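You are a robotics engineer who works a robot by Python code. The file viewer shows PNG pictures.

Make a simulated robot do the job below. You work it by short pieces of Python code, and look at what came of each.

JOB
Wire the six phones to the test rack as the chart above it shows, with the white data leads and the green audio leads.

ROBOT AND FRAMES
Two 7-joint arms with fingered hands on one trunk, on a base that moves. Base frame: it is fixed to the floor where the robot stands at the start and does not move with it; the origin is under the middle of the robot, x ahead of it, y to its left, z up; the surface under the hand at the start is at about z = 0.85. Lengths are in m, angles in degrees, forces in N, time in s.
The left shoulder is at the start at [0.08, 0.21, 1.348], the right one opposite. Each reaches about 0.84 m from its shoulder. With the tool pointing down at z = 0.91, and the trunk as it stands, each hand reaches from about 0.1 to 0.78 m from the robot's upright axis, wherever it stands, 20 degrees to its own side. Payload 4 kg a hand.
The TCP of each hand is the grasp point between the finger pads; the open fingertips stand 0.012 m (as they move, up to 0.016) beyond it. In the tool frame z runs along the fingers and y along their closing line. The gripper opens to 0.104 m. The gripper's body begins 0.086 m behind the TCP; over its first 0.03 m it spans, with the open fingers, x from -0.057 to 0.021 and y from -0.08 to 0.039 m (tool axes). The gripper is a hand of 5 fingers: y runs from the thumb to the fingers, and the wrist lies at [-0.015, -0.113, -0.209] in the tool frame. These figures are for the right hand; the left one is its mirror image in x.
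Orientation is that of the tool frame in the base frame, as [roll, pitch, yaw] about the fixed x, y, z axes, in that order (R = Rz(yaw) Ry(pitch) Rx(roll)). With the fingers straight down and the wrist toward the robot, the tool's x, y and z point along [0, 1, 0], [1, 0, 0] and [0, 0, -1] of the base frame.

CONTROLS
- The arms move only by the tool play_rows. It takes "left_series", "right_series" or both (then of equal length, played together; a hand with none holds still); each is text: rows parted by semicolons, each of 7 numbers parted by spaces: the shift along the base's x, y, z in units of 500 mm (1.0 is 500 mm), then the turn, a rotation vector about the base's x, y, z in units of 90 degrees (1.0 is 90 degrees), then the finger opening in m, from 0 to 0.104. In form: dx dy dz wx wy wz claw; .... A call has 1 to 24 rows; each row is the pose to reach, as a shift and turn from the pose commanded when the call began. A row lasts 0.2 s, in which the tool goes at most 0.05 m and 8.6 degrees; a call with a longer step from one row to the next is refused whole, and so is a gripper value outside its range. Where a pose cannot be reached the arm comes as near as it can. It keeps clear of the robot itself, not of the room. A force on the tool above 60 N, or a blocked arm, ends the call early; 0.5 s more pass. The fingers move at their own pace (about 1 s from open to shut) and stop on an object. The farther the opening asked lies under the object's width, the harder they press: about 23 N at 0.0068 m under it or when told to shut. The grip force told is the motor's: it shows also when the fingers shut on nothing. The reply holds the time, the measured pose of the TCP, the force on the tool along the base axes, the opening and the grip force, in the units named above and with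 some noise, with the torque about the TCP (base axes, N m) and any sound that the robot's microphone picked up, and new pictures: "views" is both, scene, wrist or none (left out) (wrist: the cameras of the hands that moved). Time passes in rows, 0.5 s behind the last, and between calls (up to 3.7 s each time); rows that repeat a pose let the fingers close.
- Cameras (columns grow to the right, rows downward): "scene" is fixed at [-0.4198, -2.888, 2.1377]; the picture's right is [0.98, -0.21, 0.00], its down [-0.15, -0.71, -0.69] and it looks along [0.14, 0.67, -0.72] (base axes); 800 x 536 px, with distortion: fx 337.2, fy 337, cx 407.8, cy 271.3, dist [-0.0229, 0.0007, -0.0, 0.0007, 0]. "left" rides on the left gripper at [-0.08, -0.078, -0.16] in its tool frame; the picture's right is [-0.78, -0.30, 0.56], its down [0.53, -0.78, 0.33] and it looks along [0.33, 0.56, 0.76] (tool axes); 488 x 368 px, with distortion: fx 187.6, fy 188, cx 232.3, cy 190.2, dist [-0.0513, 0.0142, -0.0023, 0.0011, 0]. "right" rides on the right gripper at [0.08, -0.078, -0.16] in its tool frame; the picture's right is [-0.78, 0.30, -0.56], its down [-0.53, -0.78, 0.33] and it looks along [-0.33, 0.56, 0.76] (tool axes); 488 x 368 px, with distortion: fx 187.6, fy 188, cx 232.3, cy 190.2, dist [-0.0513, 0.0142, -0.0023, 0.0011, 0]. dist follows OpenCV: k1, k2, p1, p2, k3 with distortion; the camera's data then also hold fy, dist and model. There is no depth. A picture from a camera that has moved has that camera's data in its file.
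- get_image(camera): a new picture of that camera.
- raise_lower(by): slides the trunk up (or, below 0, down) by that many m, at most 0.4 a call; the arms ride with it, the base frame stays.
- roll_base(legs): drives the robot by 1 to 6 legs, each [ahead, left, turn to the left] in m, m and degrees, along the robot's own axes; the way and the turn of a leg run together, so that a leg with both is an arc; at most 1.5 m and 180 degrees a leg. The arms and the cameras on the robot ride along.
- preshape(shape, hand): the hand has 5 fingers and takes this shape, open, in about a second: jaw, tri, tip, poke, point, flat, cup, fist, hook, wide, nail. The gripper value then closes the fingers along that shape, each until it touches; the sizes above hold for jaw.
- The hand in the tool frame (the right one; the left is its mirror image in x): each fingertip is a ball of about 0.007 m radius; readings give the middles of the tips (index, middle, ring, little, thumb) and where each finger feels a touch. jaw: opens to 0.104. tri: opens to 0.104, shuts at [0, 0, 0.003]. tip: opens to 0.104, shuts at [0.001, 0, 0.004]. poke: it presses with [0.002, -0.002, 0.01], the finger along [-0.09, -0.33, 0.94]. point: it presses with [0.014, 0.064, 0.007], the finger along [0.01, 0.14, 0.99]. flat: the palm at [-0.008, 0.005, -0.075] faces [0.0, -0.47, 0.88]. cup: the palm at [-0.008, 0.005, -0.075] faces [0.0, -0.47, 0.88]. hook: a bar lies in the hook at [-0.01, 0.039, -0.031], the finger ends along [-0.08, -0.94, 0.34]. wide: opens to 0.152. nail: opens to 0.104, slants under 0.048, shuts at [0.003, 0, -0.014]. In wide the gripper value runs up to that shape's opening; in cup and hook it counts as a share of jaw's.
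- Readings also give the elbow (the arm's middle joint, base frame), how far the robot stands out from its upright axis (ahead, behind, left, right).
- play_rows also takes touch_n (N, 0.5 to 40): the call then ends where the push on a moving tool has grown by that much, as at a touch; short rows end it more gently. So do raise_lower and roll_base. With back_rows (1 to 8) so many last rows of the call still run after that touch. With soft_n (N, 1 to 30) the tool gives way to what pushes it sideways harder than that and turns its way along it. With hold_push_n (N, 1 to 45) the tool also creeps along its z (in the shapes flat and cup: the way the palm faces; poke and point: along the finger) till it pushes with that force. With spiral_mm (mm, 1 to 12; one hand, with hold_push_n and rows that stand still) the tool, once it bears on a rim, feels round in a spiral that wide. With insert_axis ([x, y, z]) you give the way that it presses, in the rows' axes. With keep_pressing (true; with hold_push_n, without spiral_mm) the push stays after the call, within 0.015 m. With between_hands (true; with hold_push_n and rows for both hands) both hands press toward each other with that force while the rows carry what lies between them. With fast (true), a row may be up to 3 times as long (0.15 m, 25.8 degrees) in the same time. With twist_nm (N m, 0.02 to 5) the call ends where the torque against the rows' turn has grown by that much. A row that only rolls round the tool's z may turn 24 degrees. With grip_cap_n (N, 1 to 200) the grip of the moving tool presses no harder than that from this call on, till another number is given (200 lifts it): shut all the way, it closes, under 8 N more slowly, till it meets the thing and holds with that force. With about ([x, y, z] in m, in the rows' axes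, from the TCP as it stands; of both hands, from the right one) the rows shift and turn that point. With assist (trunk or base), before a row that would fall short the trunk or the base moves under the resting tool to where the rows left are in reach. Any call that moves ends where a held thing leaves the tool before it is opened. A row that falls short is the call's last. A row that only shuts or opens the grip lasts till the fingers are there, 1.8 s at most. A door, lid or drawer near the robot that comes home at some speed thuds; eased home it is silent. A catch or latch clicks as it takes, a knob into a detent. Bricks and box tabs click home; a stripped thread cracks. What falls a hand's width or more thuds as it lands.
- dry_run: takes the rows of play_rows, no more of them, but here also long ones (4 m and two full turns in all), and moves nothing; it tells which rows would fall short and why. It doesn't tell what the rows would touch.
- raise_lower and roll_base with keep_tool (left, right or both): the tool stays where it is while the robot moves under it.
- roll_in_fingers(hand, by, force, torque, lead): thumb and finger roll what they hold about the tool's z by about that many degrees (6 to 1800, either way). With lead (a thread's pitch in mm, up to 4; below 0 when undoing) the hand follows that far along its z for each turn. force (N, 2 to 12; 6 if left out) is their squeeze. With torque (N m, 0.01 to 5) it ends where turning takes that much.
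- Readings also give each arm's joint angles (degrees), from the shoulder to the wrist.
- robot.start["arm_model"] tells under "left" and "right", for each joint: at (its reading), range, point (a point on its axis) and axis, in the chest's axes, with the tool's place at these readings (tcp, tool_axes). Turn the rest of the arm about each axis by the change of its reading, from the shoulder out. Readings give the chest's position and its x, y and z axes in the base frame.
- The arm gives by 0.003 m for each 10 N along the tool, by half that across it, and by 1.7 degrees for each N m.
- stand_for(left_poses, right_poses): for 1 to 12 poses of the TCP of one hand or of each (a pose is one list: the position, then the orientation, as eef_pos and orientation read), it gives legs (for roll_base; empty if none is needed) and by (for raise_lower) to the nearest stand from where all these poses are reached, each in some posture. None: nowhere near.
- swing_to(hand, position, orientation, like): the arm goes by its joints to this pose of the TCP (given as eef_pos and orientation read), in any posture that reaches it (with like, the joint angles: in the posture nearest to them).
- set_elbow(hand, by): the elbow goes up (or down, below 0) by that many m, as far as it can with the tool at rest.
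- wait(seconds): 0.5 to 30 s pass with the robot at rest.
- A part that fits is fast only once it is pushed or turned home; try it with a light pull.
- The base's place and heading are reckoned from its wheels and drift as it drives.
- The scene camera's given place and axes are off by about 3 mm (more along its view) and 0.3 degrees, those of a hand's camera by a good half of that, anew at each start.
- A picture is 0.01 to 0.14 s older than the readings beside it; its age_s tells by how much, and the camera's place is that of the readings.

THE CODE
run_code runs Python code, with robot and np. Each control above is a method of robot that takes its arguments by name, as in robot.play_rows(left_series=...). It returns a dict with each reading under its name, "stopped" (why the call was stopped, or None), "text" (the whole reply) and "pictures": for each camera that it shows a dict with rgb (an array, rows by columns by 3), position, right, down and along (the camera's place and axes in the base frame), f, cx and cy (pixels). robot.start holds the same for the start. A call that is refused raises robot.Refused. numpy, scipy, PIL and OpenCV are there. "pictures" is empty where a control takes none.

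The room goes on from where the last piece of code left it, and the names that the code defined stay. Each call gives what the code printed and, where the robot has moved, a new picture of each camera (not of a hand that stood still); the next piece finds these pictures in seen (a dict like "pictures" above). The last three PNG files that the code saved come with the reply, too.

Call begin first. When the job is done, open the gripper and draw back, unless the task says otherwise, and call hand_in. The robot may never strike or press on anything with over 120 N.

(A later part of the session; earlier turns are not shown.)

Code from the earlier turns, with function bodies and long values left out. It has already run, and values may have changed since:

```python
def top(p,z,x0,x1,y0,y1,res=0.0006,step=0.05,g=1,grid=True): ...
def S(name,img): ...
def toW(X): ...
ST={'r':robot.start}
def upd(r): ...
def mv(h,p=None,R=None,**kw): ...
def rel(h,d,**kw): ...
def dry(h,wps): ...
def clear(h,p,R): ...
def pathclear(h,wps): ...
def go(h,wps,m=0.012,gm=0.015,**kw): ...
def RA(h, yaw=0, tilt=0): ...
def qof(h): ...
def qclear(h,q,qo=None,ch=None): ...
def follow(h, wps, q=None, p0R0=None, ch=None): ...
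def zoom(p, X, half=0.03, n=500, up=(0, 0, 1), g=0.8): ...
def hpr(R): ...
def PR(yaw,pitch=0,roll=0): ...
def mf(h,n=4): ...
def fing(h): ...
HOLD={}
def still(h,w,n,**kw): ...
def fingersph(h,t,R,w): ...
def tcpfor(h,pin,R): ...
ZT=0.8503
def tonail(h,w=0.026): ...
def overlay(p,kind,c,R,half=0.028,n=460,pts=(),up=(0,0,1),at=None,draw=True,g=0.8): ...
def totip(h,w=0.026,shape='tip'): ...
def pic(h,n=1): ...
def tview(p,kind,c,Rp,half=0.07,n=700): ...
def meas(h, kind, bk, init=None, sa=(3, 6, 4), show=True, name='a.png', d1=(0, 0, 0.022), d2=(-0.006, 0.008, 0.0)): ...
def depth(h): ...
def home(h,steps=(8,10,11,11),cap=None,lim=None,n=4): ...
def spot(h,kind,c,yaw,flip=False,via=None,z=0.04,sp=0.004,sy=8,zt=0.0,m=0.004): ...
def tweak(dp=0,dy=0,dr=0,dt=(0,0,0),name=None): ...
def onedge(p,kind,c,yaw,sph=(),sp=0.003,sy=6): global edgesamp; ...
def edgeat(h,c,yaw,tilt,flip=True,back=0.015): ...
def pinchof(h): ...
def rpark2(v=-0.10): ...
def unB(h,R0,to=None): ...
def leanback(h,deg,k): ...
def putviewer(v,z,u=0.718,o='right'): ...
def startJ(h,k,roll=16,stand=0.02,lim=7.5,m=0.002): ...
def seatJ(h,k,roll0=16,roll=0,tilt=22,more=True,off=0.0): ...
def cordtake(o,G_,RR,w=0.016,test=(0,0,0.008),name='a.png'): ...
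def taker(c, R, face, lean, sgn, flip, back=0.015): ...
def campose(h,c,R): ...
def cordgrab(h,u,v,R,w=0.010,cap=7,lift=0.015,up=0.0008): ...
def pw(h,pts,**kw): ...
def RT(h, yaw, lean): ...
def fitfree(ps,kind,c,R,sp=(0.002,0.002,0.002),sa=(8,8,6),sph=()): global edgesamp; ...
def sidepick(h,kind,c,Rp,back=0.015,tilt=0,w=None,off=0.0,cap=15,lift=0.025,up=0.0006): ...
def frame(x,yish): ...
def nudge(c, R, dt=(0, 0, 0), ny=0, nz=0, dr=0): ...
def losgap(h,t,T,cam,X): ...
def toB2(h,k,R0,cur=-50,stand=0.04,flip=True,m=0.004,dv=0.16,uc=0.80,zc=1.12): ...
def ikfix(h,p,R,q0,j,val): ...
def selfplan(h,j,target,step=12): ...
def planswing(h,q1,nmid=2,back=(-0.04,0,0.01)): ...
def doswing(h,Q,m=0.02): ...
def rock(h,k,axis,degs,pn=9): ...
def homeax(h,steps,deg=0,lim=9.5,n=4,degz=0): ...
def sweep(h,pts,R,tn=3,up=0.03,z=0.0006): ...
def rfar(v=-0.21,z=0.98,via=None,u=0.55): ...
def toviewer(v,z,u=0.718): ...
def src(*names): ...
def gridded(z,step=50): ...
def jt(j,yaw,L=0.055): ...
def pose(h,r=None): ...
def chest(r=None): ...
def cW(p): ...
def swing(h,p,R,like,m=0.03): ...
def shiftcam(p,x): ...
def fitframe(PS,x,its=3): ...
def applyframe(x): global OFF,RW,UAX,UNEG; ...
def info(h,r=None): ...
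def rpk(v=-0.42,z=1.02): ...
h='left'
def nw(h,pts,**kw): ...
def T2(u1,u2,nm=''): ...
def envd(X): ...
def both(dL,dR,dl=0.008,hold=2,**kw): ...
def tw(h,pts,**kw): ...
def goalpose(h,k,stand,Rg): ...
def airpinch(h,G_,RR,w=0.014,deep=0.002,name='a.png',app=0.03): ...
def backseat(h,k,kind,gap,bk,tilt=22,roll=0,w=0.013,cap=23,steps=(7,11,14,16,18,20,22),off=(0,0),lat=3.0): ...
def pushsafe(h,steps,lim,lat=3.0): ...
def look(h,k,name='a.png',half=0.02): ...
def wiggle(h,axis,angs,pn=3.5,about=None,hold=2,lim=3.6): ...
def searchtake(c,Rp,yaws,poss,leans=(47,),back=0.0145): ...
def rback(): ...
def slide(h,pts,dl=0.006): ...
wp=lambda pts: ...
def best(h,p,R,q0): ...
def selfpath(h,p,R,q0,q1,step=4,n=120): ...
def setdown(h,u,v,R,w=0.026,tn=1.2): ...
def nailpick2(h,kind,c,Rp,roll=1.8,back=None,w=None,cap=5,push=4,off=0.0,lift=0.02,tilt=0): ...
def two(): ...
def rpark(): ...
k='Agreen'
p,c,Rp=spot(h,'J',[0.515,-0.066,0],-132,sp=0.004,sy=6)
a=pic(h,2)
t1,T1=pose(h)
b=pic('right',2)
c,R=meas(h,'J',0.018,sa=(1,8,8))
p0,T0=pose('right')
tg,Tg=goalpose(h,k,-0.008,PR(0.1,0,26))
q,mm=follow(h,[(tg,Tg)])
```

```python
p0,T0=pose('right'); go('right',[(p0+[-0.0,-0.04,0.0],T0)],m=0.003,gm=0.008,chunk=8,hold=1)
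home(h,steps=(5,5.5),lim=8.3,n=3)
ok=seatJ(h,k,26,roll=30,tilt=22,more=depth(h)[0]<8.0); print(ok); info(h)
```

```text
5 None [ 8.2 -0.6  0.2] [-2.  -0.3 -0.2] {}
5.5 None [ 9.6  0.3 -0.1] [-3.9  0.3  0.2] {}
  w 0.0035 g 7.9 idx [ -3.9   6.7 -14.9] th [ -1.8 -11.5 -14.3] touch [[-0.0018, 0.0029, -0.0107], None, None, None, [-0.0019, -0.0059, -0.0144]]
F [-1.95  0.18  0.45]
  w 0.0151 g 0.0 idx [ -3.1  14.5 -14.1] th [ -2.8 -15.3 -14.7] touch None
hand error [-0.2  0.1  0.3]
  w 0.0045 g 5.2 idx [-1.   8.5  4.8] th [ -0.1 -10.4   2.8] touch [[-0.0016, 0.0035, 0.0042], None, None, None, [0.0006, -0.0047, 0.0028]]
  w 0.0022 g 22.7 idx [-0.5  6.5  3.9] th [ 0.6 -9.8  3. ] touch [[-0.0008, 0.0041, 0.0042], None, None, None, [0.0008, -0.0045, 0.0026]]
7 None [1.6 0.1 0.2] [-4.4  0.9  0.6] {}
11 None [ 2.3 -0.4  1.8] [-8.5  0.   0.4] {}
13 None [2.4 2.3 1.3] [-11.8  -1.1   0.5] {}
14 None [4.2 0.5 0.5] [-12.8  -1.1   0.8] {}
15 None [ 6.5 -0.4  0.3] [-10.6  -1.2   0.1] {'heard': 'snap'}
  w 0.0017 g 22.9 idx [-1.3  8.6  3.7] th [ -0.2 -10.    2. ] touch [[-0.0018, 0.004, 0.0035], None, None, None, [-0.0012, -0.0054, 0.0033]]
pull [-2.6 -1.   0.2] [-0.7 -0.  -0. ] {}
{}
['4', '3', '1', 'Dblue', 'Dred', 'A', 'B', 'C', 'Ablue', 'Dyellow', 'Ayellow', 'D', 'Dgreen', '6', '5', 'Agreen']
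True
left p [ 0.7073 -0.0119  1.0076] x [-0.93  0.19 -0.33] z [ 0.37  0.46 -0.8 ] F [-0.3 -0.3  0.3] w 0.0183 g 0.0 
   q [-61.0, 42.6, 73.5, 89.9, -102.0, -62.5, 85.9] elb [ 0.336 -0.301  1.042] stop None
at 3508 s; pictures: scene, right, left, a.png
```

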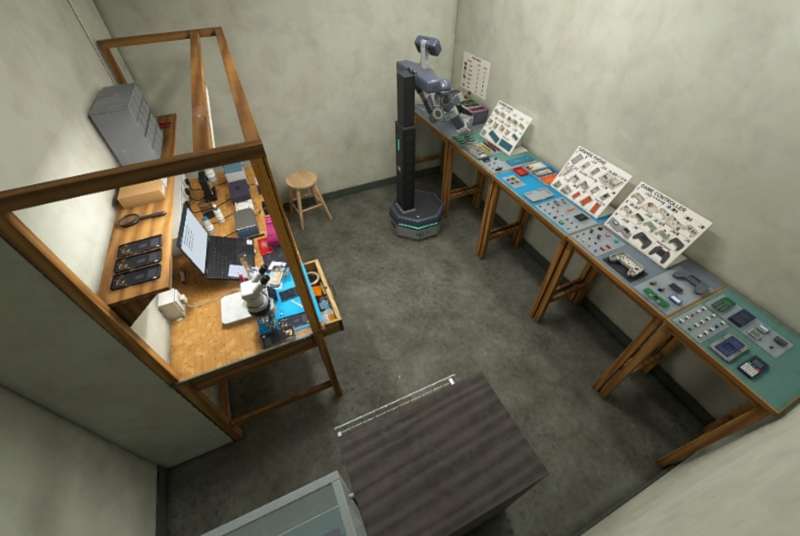

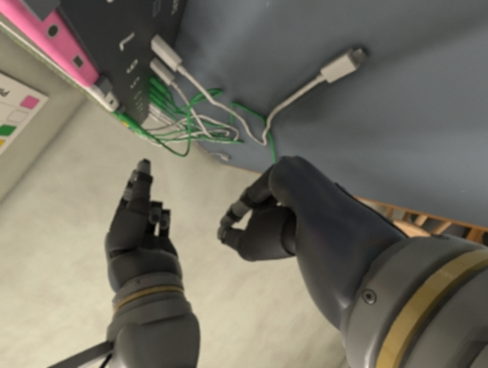

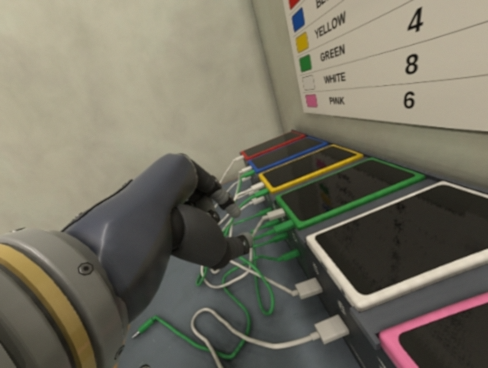

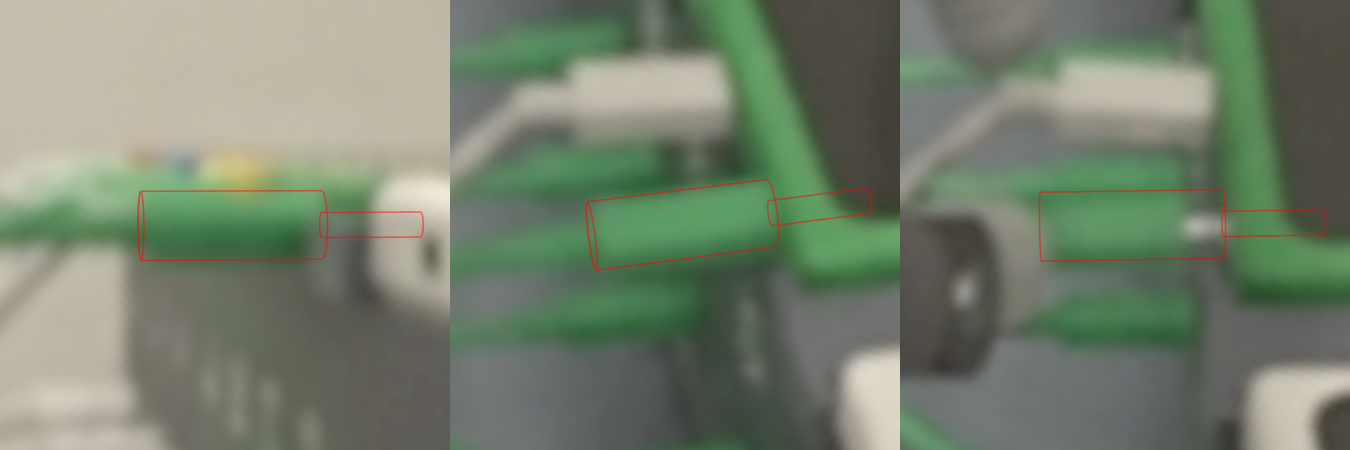

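```python
rel(h,[-0.04,0,0.01],dl=0.02); rpark()
go(h,[(np.array([0.63,-0.09,0.99]),RA(h,-45,5))],chunk=8); tonail(h,0.022)
p,c,Rp=spot(h,'C',[0.659,-0.187,0],-87,sp=0.004,sy=8); info(h); print(c,hpr(Rp),qclear(h,qof(h)))
S('a.png',tview(p,'C',c,Rp,half=0.1))
```

```text
Traceback (most recent call last):
  File "code494", line 1, in <module>
    rel(h,[-0.04,0,0.01],dl=0.02); rpark()
                                   ~~~~~^^
  File "code488", line 2, in rpark
    p0,T0=pose('right'); go('right',[(p0+[-0.04,-0.08,0.05],T0),([0.56,-0.48,1.06],RA('right',100,40))],m=0.003,gm=0.005,chunk=8); info('right')
                         ~~^^^^^^^^^^^^^^^^^^^^^^^^^^^^^^^^^^^^^^^^^^^^^^^^^^^^^^^^^^^^^^^^^^^^^^^^^^^^^^^^^^^^^^^^^^^^^^^^^^^^^^
  File "code10", line 34, in go
    if c[0]<m or g<gm: raise Abort(f'clearance {c} handgap {g}')
                       ^^^^^^^^^^^^^^^^^^^^^^^^^^^^^^^^^^^^^^^^^
Abort: clearance (np.float64(0.045), np.int64(12), 'sign') handgap 0.004
at 3509 s; pictures: scene, left
```

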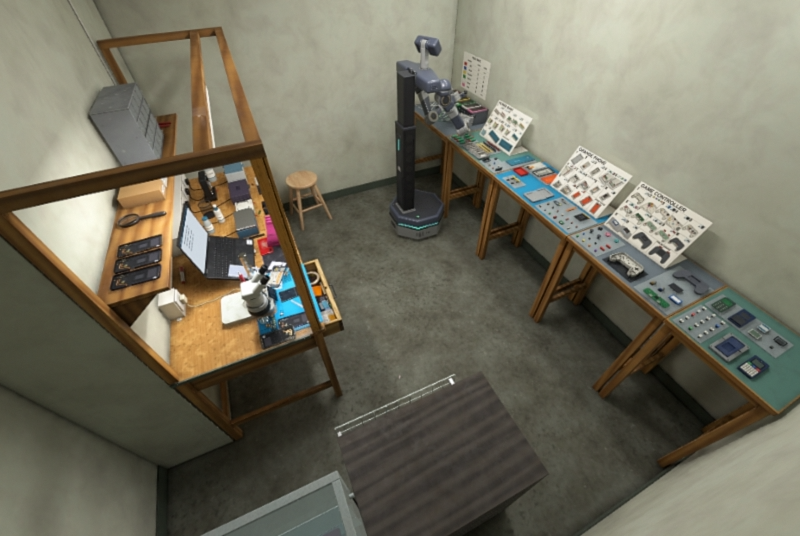

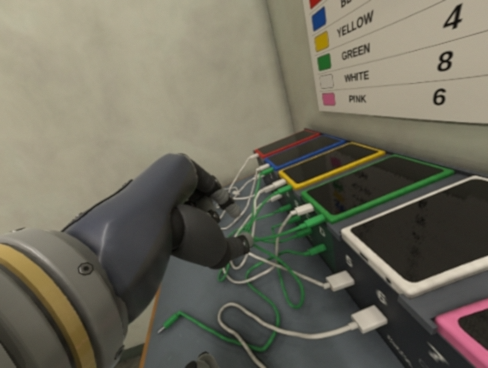

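```python
go(h,[(np.array([0.66,0.02,1.03]),RA(h,-10,10))],chunk=8,gm=0.003); rpark()
go(h,[(np.array([0.63,-0.09,0.99]),RA(h,-45,5))],chunk=8); tonail(h,0.022)
p,c,Rp=spot(h,'C',[0.659,-0.187,0],-87,sp=0.004,sy=8); info(h); print(c,hpr(Rp),qclear(h,qof(h)))
S('a.png',tview(p,'C',c,Rp,half=0.1))
```

```text
right p [ 0.5593 -0.4798  1.0599] x [-0.13  0.76  0.64] z [-0.11  0.63 -0.77] F [ 0.  -0.9 -0.2] w 0.0004 g 3.2 
   q [90.2, 55.7, -86.8, 123.4, 82.7, -62.4, 28.9] elb [ 0.232 -0.783  1.099] stop None
C front [ 660.  -186.6  853.6] ypr [-82.6   0.4   0.3] n [49] rms [0.11] sd [0.5 0.3 0.6 1.4 1.4 1. ] 
left p [ 0.6582 -0.1494  0.8827] x [-0.06  1.   -0.  ] z [-0. -0. -1.] F [ 0.3 -0.4  0.4] w 0.0221 g 0.2 
   q [-72.7, 35.8, 93.7, 104.2, -20.1, -65.9, -27.2] elb [ 0.287 -0.288  1.026] stop None
[ 0.66   -0.1866  0.8536] [-82.6   0.4   0.3] (np.float64(0.03929010199860406), np.float64(0.19642172245472123))
at 3526 s; pictures: scene, right, left, a.png
```

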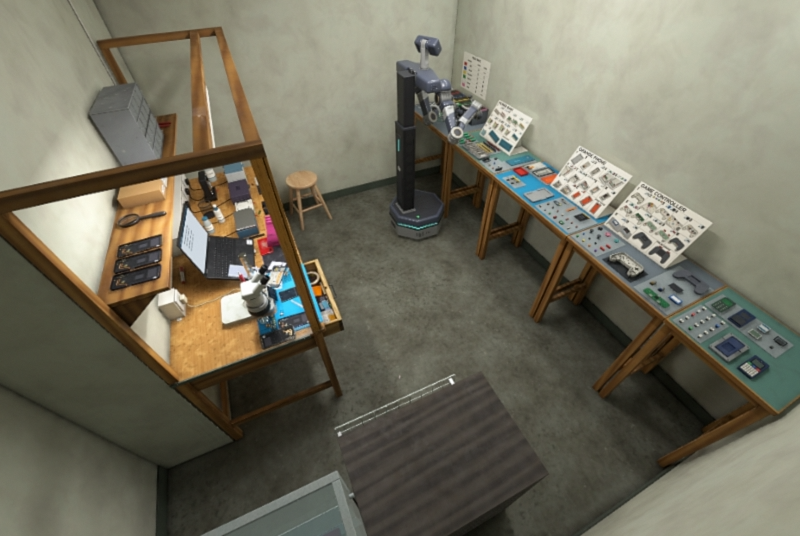

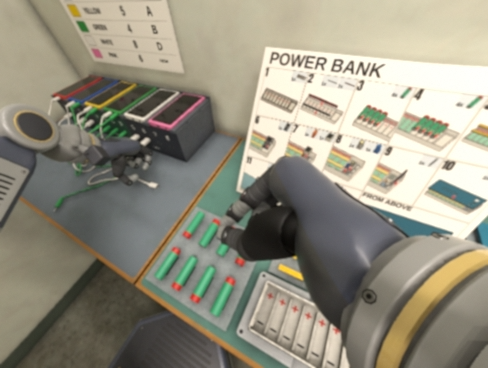

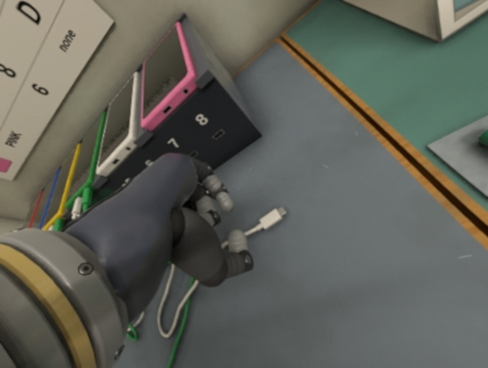

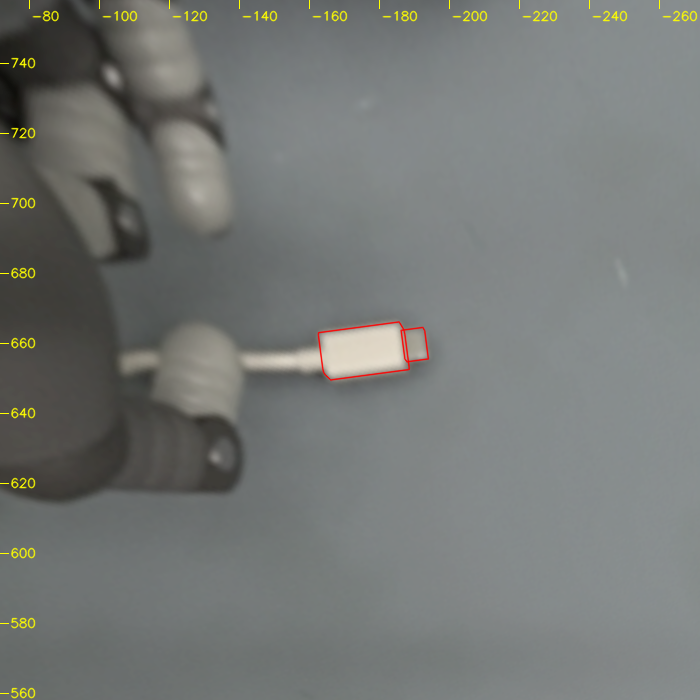

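```python
go('right',[([0.54,-0.62,1.08],RA('right',100,40))],m=0.01,chunk=8)
nailpick2(h,'C',c,Rp,back=0.014,roll=1.5,push=4.5); still(h,0.0,2,grip_cap_n=6); fing(h)
a=pic(h,2); t1,T1=pose(h); S('b.png',overlay(a,'C',t1+T1@HOLD[h][1],T1@HOLD[h][2],0.03,500))
nw(h,[([0.64,-0.22,0.90],RA(h,-90,0)),([0.60,-0.275,0.93],RA(h,-100,0))],dl=0.012,da=5,chunk=8,hold=1); fing(h); info(h)
b=pic('right',2); S('a.png',zoom(b,[0.62,-0.1,0.88],0.2,700)['rgb'])
```

```text
STOPPED stopped in row 11 (left hand): the force on the tool changed by as much as was asked; the commanded pose now lies on the row's line, as far along as the tool got
touch at [-0.1 -0.1 -2.3]
None [-0.4 -0.1 -2.4] [0.05, 0.23, 3.65]
  w 0.0222 g 0.2 idx [ -2.5  18.3 -13.9] th [ -3.1 -18.8 -15.1] touch [None, None, None, None, [-0.0006, -0.0204, -0.0092]]
None [ 0.2 -0.8 -1.3] [-0.34, 0.02, 4.09]
  w 0.01 g 4.9 idx [ -3.7   9.9 -14.3] th [ -3.  -14.2 -15.8] touch [[-0.0043, 0.0087, -0.0103], None, None, None, [-0.0027, -0.0076, -0.0126]]
  w 0.007 g 5.1 idx [ -2.7   9.4 -14. ] th [ -2.1 -12.8 -14.9] touch [[-0.0019, 0.0033, -0.0108], None, None, None, [-0.0021, -0.0081, -0.0096]]
  w 0.007 g 6.9 idx [ -4.3   9.6 -13.7] th [ -2.1 -12.8 -14.9] touch [[-0.0032, 0.0041, -0.0107], None, None, None, [-0.003, -0.0082, -0.0097]]
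  w 0.006 g 6.0 idx [ -4.3   9.6 -13.7] th [ -2.  -12.4 -14.9] touch [[-0.0013, 0.0036, -0.0096], None, None, None, [-0.0027, -0.0075, -0.0094]]
left p [ 0.6033 -0.2715  0.9154] x [0.17 0.99 0.  ] z [-0.  0. -1.] F [-0.4 -1.7  0.4] w 0.006 g 6.0 
   q [-96.7, 41.9, 96.8, 112.1, -28.3, -67.8, -23.9] elb [ 0.213 -0.312  1.05 ] stop None
at 3540 s; pictures: scene, right, left, b.png, a.png
```

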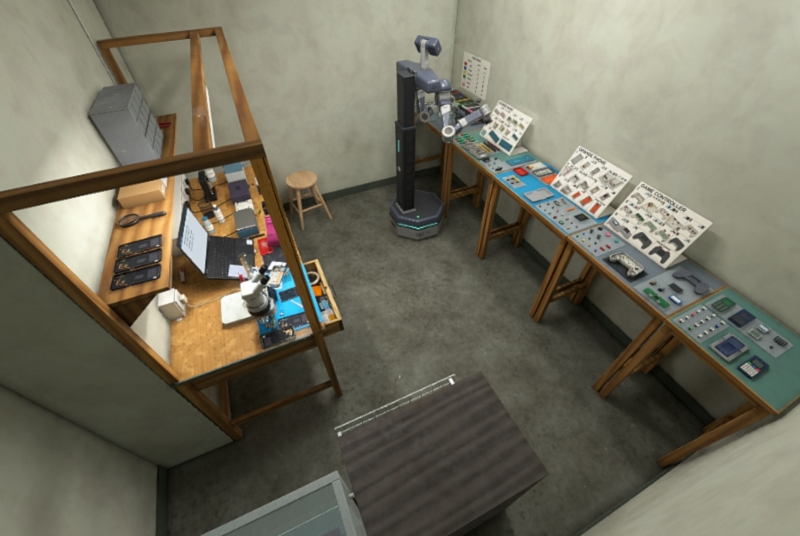

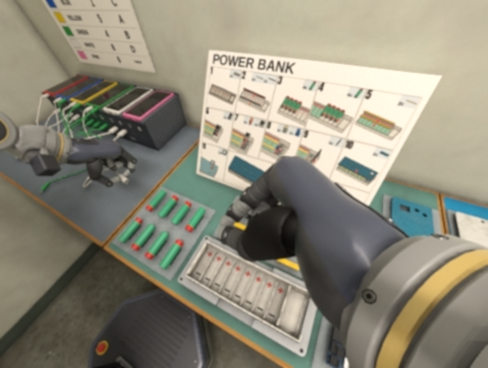

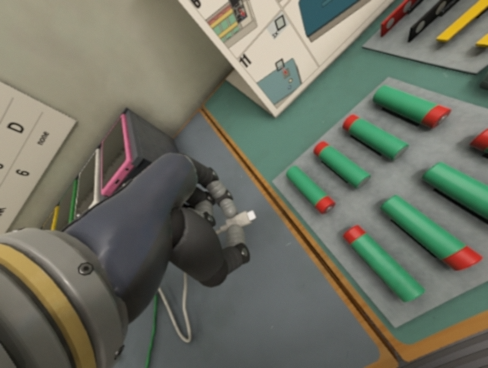

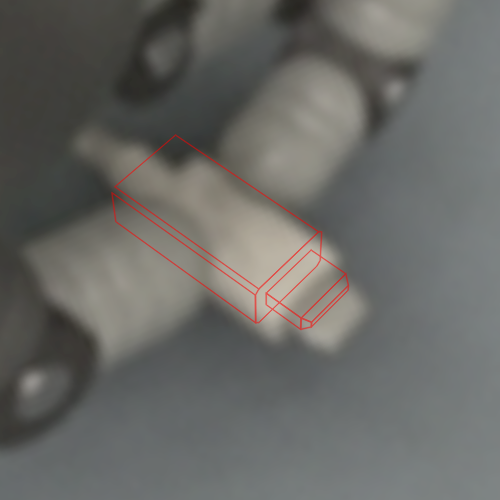

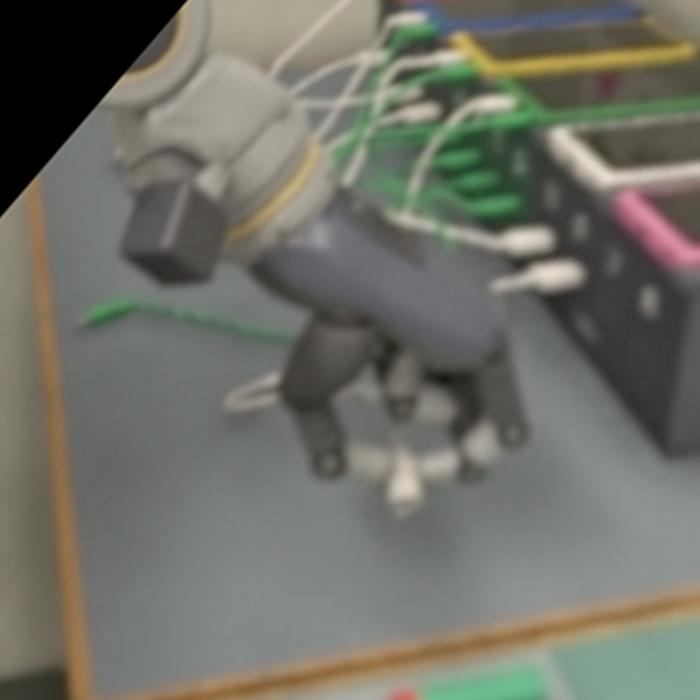

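```python
wps=[(tcpfor(h,[0.55,-0.245,ZT+0.035],RA(h,-100,0)),RA(h,-100,0)),(tcpfor(h,[0.55,-0.245,ZT+0.008],RA(h,-100,0)),RA(h,-100,0))]; print(follow(h,wps),dry(h,wps)[:30])
cW6,yW6=setdown(h,0.55,-0.245,RA(h,-100,0),w=0.022); print(cW6,yW6); info(h)
go(h,[(np.array([0.56,-0.10,0.99]),RA(h,-90,0))],chunk=8,hold=2); info(h); a1=pic(h,2)
S('b.png',top(a1,ZT+0.005,0.44,0.78,-0.32,0.15,0.0005,0.02,g=0.8,grid=False))
```

```text
(array([-106.9004,   48.0951,  124.9021,  112.1946,  -13.7032,  -52.0753,  -42.4159]), np.float64(0.0)) every row is in reach
left fin
STOPPED stopped in row 19 (left hand): the force on the tool changed by as much as was asked; the commanded pose now lies on the row's line, as far along as the tool got
down at 9.625627490925659
[ 0.548  -0.2582  0.8581] -99.8
left p [ 0.5511 -0.2421  0.8697] x [ 0.17  0.99 -0.01] z [-0.   -0.01 -1.  ] F [0.1 0.4 0.2] w 0.0225 g 0.1 
   q [-97.8, 61.3, 125.0, 117.1, -15.8, -52.7, -57.1] elb [ 0.203 -0.375  1.135] stop None
left p [ 0.5604 -0.1001  0.9919] x [0.01 1.   0.  ] z [-0.01  0.   -1.  ] F [-0.1 -0.5  0.7] w 0.0225 g 0.0 
   q [-64.0, 57.8, 99.0, 132.8, -26.7, -89.2, -62.7] elb [ 0.347 -0.352  1.115] stop None
at 3551 s; pictures: scene, left, b.png
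```

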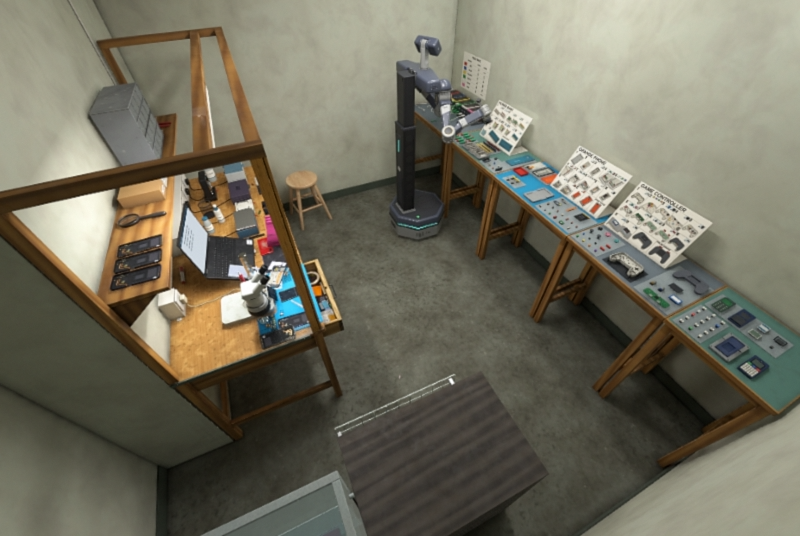

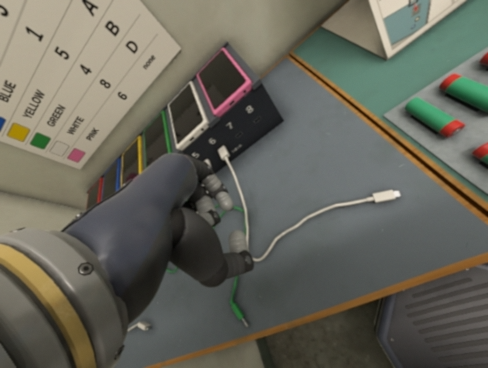

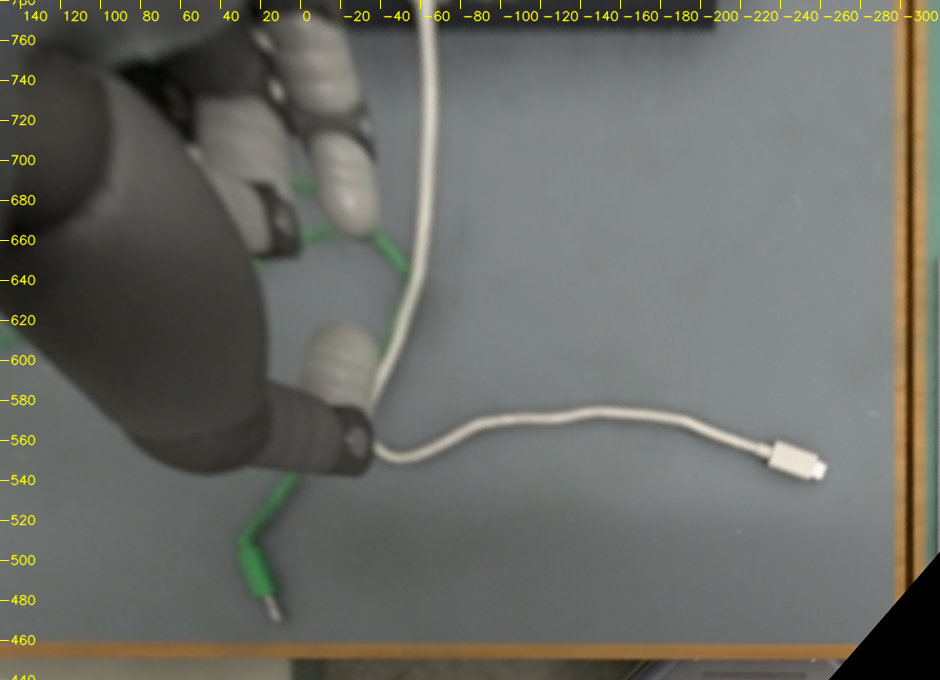

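```python
totip(h,0.016)
wps=[(np.array([0.55,0.12,0.99]),RA(h,-90,0)),(np.array([0.54,0.31,0.93]),RA(h,-100,0))]; print(follow(h,wps),dry(h,wps)[:30],pathclear(h,wps))
go(h,wps,chunk=6,hold=2); info(h); p=pic(h,2)
c,Rp=onedge(p,'A',[0.523,0.262],-115,fingersph(h,*pose(h),0),sp=0.005); print(c,hpr(Rp))
S('a.png',np.hstack([tview(p,'A',c,Rp,half=0.1),overlay(p,'A',c,Rp,0.04,700)]))
```

```text
(array([ 43.1459,  62.0615,  68.1822,  55.8014, -18.757 , -98.1488, -99.9058]), np.float64(4.710223416350246)) every row is in reach
left fin ((np.float64(0.068), np.int64(0), 'table'), np.float64(0.426))
left p [0.5402 0.3116 0.9286] x [0.17 0.98 0.  ] z [ 0. -0. -1.] F [ 0.8 -0.4  0.4] w 0.0166 g 0.1 
   q [42.6, 62.1, 68.7, 57.1, -19.0, -98.9, -100.4] elb [0.465 0.045 1.122] stop None
A front [527.9 257.7 857.4] ypr [-117.1   -0.3  103.4] n [51] rms [0.1] sd [2.5 0.6 0.2 2.3 0.8 1.4] 
[0.5279 0.2577 0.8574] [-117.1   -0.3  103.4]
at 3560 s; pictures: scene, left, a.png
```

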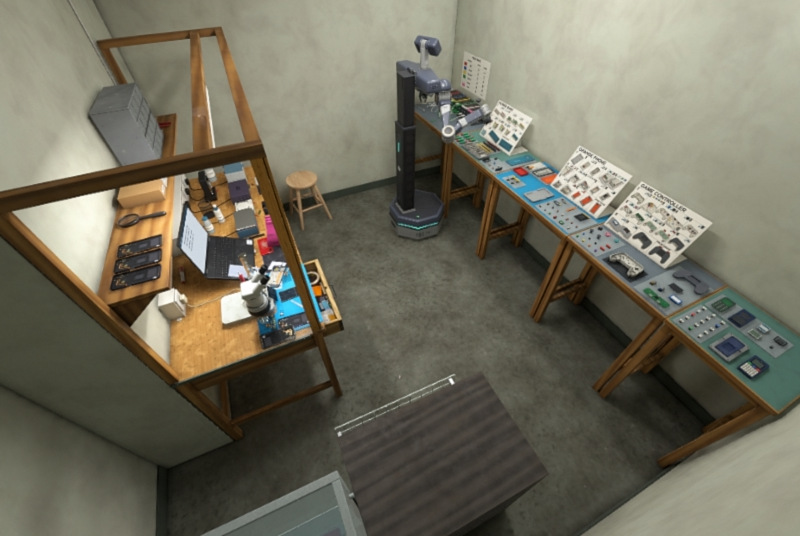

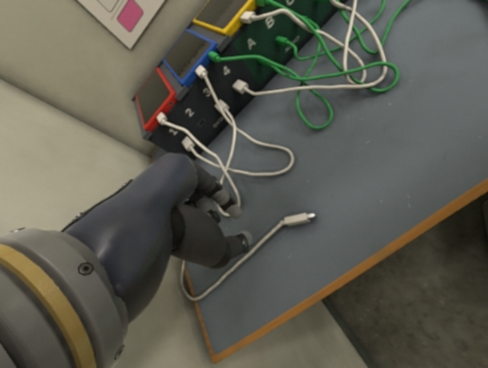

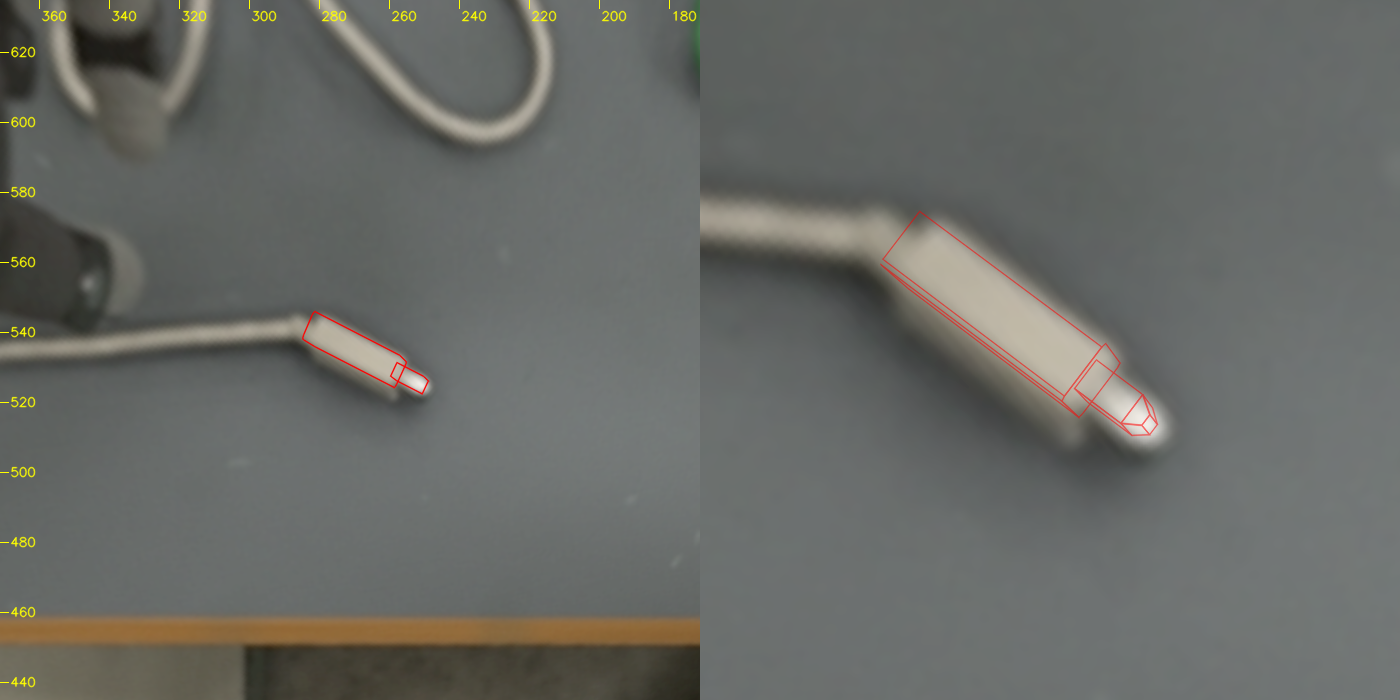

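```python
c,Rp=onedge(p,'A',[0.526,0.258],-117,fingersph(h,*pose(h),0),sp=0.002,sy=3); c=np.array([0.5262,0.258,ZT+0.008]); yaw=-117
t,R=edgeat(h,c.copy(),yaw,0,flip=False,back=0.014)
go(h,[(t+[0,0,0.03],R)],chunk=8,hold=2,w=0.017); e=(t+[0,0,0.03]-pose(h)[0])*[1,1,0]; a=pic(h,2)
r=mv(h,t+e+[0,0,-0.004],R,dl=0.002,touch_n=2,ok=True); print((pinchof(h)[2]-ZT)*1000,((pose(h)[0]-t)*1000).round(1),mf(h,3)); fing(h)
assert pinchof(h)[2]-ZT<0.0105
rel(h,[0,0,0.001],hold=2); still(h,0.0,2,grip_cap_n=4); still(h,0.0,2,grip_cap_n=10); fing(h)
rel(h,[0,0,0.015],dl=0.005,hold=1); fing(h)
tw(h,[([0.53,0.20,0.885],RA(h,-100,0)),([0.53,0.12,0.895],RA(h,-90,0))],dl=0.012,da=5,chunk=8,hold=1,m=0.004); fing(h); info(h)
b=pic('right',2); S('a.png',zoom(b,[0.58,0.25,0.86],0.22,700)['rgb'])
```

```text
A front [527.6 257.5 858.2] ypr [-117.2    0.2  103.4] n [51] rms [0.11] sd [2.1 0.6 0.2 2.3 0.8 1.4] 
STOPPED stopped in row 18 (left hand): the force on the tool changed by as much as was asked; the commanded pose now lies on the row's line, as far along as the tool got
8.500026653968762 [ 0.9  0.6 -1. ] [ 0.14 -0.04  0.15]
  w 0.0188 g 0.0 idx [ 0.3 15.2  4.5] th [  0.5 -16.9   3.2] touch None
  w 0.0045 g 10.1 idx [-0.9  9.2  3.4] th [  0.  -10.1   2.4] touch [[-0.0011, 0.0041, 0.0044], None, None, None, [0.0006, -0.0042, 0.0031]]
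  w 0.0046 g 10.1 idx [-0.9  9.2  3.4] th [ 0.3 -8.9  3.4] touch [[-0.001, 0.0043, 0.0042], None, None, None, [0.0003, -0.0041, 0.0033]]
  w 0.0046 g 10.0 idx [-0.9  9.2  3.4] th [ 0.3 -8.9  3.4] touch [[-0.0013, 0.0038, 0.0033], None, None, None, [-0.0003, -0.0043, 0.0033]]
left p [0.53   0.1206 0.8974] x [ 0.01  1.   -0.  ] z [ 0. -0. -1.] F [-0.2  0.5 -0.6] w 0.0046 g 10.0 
   q [-5.1, 44.4, 94.0, 104.0, -7.2, -100.3, -91.6] elb [ 0.463 -0.156  1.056] stop None
at 3574 s; pictures: scene, left, a.png
```

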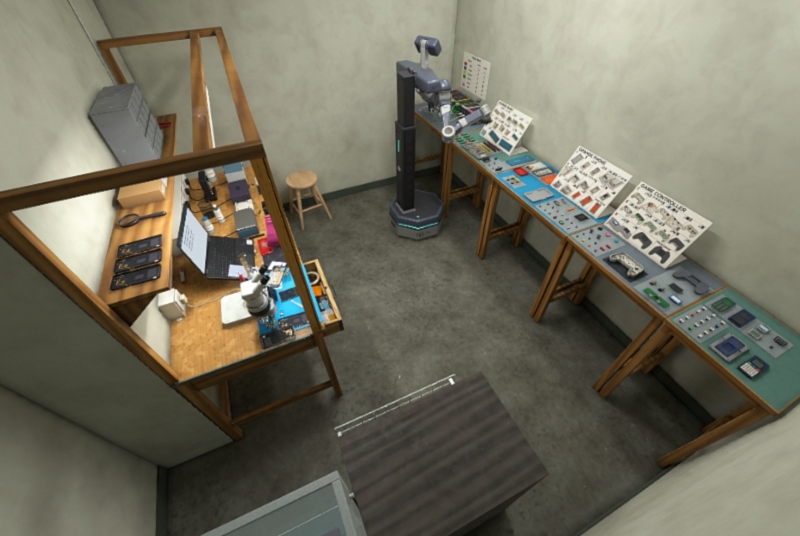

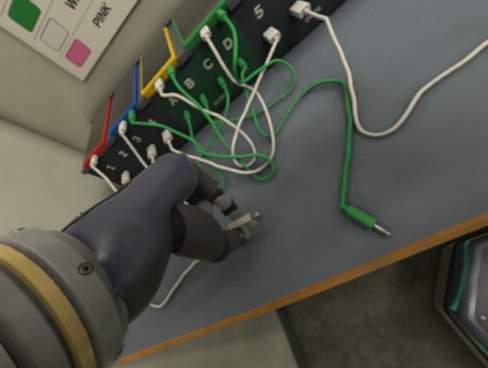

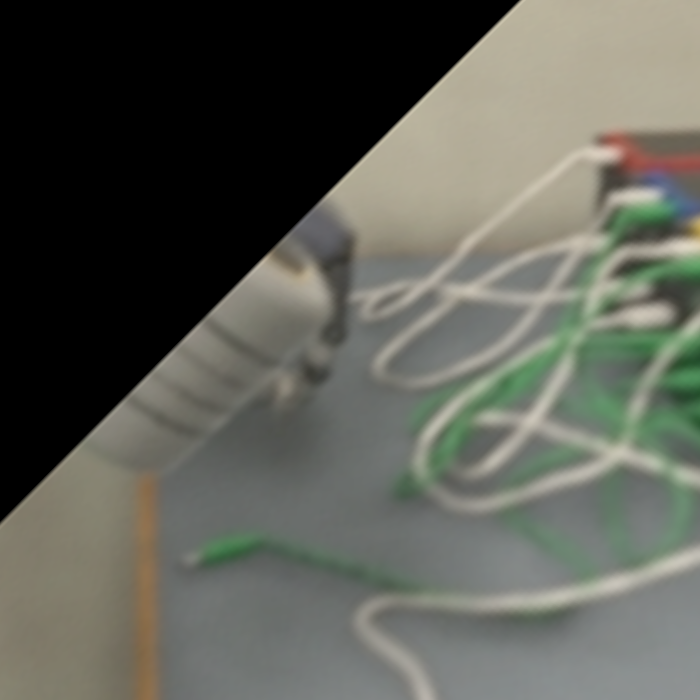

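```python
tw(h,[([0.53,0.02,0.915],RA(h,-85,0)),([0.56,-0.08,0.92],RA(h,-65,0))],dl=0.012,da=5,chunk=8,hold=1,m=0.004); fing(h); print(mf(h,3))
tw(h,[([0.62,-0.16,0.905],RA(h,-40,0)),([0.675,-0.185,0.88],RA(h,-20,0))],dl=0.012,da=5,chunk=8,hold=1,m=0.004); fing(h); info(h)
a=pic(h,2); S('a.png',top(a,ZT+0.005,0.44,0.78,-0.30,0.40,0.0006,0.02,g=0.8,grid=False))
```

```text
w 0.0046 g 10.2 idx [-0.9  9.2  3.4] th [ 0.3 -8.9  3.4] touch [[-0.0011, 0.0045, 0.0038], None, None, None, [0.0004, -0.004, 0.0023]]
[-0.11  0.18 -0.32]
  w 0.0045 g 10.0 idx [-0.9  9.2  3.4] th [-0.7 -8.9  2.6] touch [[-0.0006, 0.0045, 0.0037], None, None, None, [0.0004, -0.0046, 0.0032]]
left p [ 0.6745 -0.1835  0.8812] x [-0.94  0.34 -0.  ] z [ 0.  0. -1.] F [ 0.1 -0.   0.4] w 0.0045 g 10.0 
   q [-67.3, 68.9, 102.5, 78.9, -106.9, -56.1, 69.7] elb [ 0.344 -0.384  1.165] stop None
at 3586 s; pictures: scene, left, a.png
```

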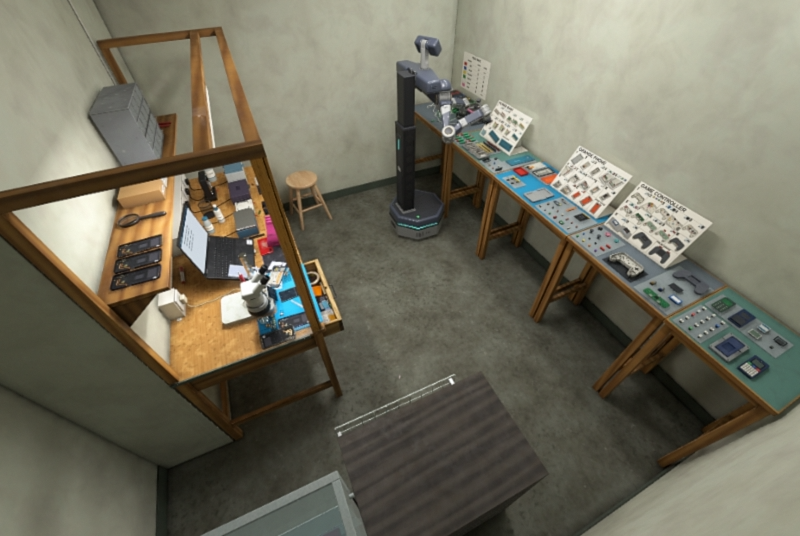

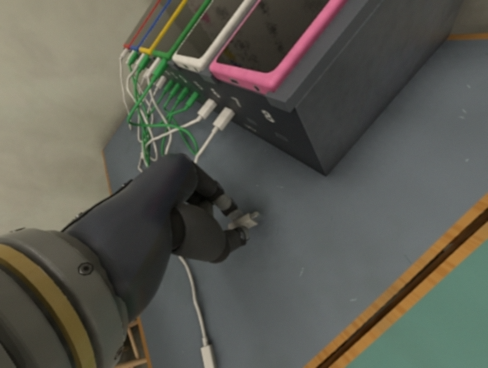

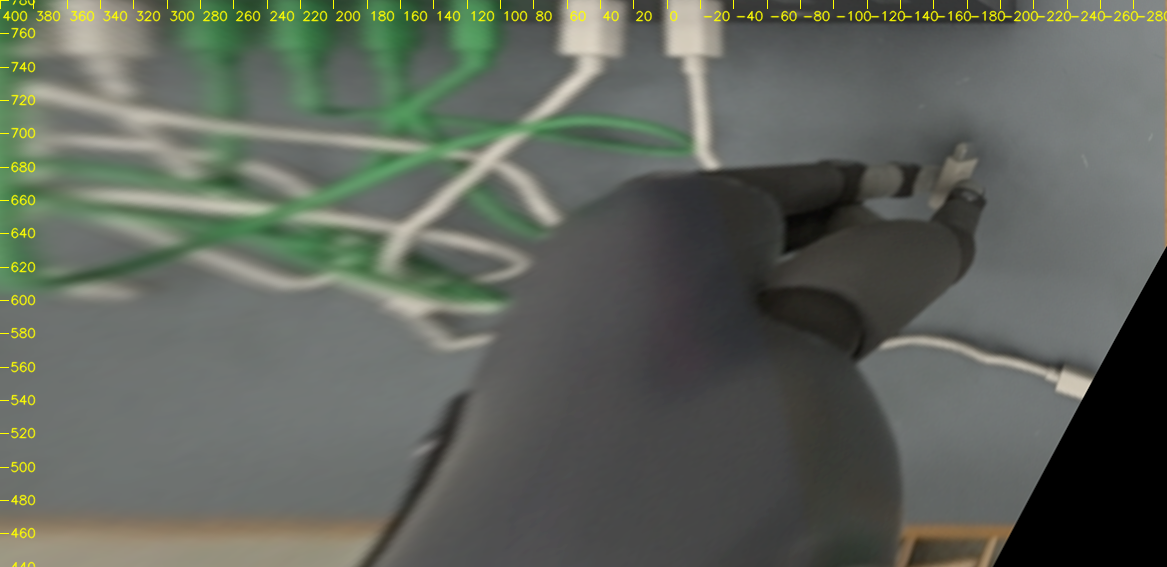

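```python
R=RA(h,-15,0); tw(h,[([0.68,-0.195,0.872],R)],dl=0.008,hold=1,m=0.004)
r=rel(h,[0,0,-0.016],dl=0.0015,touch_n=1.5,ok=True); print((pinchof(h)[2]-ZT)*1000); P0=pinchof(h)
still(h,0.04,3); rel(h,[0,0,0.0055],hold=1); fing(h)
r=rel(h,R[:,1]*0.028,dl=0.003,hold=1,touch_n=3,ok=True); rel(h,[-0.005,0,0.035],dl=0.012); tonail(h,0.026)
p,c,Rp=spot(h,'A',P0+PR(-15)@[0.014,0.012,0],-15,sp=0.006,sy=15); S('a.png',tview(p,'A',c,Rp,half=0.07)); info(h)
```

```text
STOPPED stopped in row 11 (left hand): the force on the tool changed by as much as was asked; the commanded pose now lies on the row's line, as far along as the tool got
8.500010661598889
  w 0.0394 g 0.0 idx [-0.7 27.   3.6] th [  0.5 -28.    3.5] touch None
A front [ 698.7 -198.   854.1] ypr [-54.    0.3   0.3] n [57] rms [0.07] sd [0.5 0.2 0.6 1.4 1.4 0.6] 
left p [ 0.6585 -0.1756  0.8844] x [-0.97  0.26  0.  ] z [-0.  0. -1.] F [-0.6  0.9 -1.2] w 0.0269 g 0.2 
   q [-68.4, 69.0, 103.0, 80.8, -107.1, -58.7, 73.1] elb [ 0.34  -0.387  1.168] stop None
at 3602 s; pictures: scene, left, a.png
```

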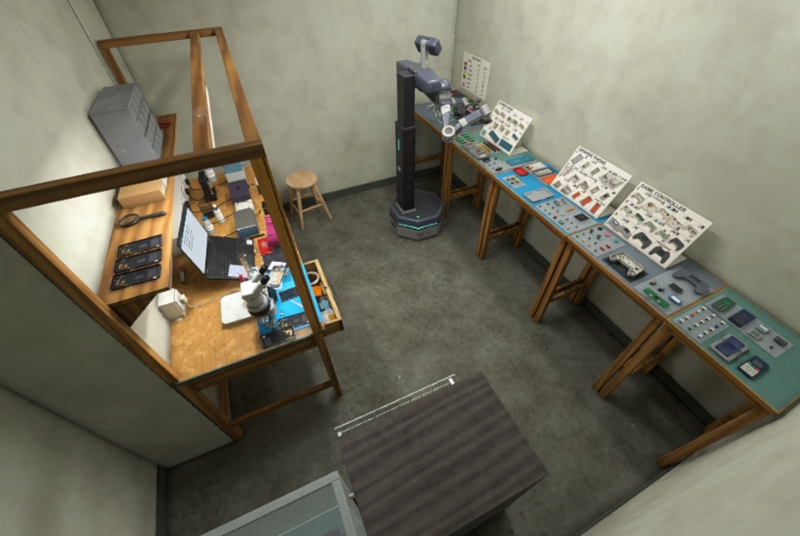

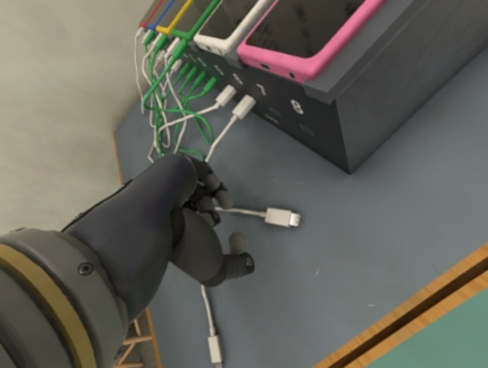

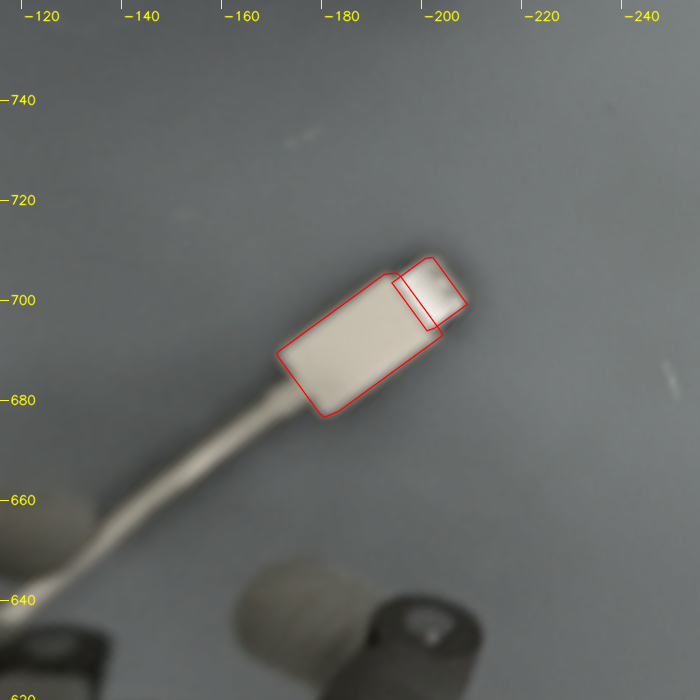

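```python
k='8'; p,c,Rp=spot(h,'A',c,-54,sp=0.002,sy=4); info(h)
nailpick2(h,'A',c,Rp,back=0.017,push=4.5)
a=pic(h,2); t1,T1=pose(h); S('a.png',overlay(a,'A',t1+T1@HOLD[h][1],T1@HOLD[h][2],0.03,600)); info(h)
```

```text
A front [ 699.4 -199.7  854.3] ypr [-54.7  -0.   -0. ] n [60] rms [0.08] sd [0.3 0.3 0.6 1.4 1.4 0.8] 
left p [ 0.6759 -0.1666  0.8818] x [-0.59  0.81  0.  ] z [ 0.  0. -1.] F [ 0.7 -0.1  0.3] w 0.0269 g 0.2 
   q [-67.8, 72.9, 113.2, 94.0, -73.6, -32.3, 5.8] elb [ 0.344 -0.39   1.189] stop None
STOPPED stopped in row 11 (left hand): the force on the tool changed by as much as was asked; the commanded pose now lies on the row's line, as far along as the tool got
touch at [0.6 1.6 0.1]
None [0.9 2.5 0.3] [0.42, -0.45, 4.28]
  w 0.0266 g 0.1 idx [ -3.5  19.7 -14.3] th [ -2.9 -21.1 -15.7] touch [None, None, None, None, [0.0006, -0.0218, -0.0086]]
None [ 0.7  3.  -0. ] [0.55, 0.02, 3.69]
  w 0.0116 g 5.2 idx [ -3.3  11.4 -14.1] th [ -3.2 -14.3 -16.2] touch [[-0.0039, 0.0092, -0.012], None, None, None, [-0.0029, -0.0103, -0.013]]
  w 0.0112 g 4.3 idx [ -3.9  11.4 -13.4] th [ -2.9 -14.1 -15. ] touch [[-0.0036, 0.0076, -0.0126], None, None, None, [-0.0032, -0.0087, -0.0128]]
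left p [ 0.6891 -0.1811  0.8605] x [-0.58  0.82 -0.  ] z [ 0.03  0.02 -1.  ] F [-0.2  0.5  1. ] w 0.0112 g 4.3 
   q [-67.9, 70.1, 113.7, 88.6, -77.3, -28.9, 12.8] elb [ 0.346 -0.387  1.176] stop None
at 3612 s; pictures: scene, left, a.png
```

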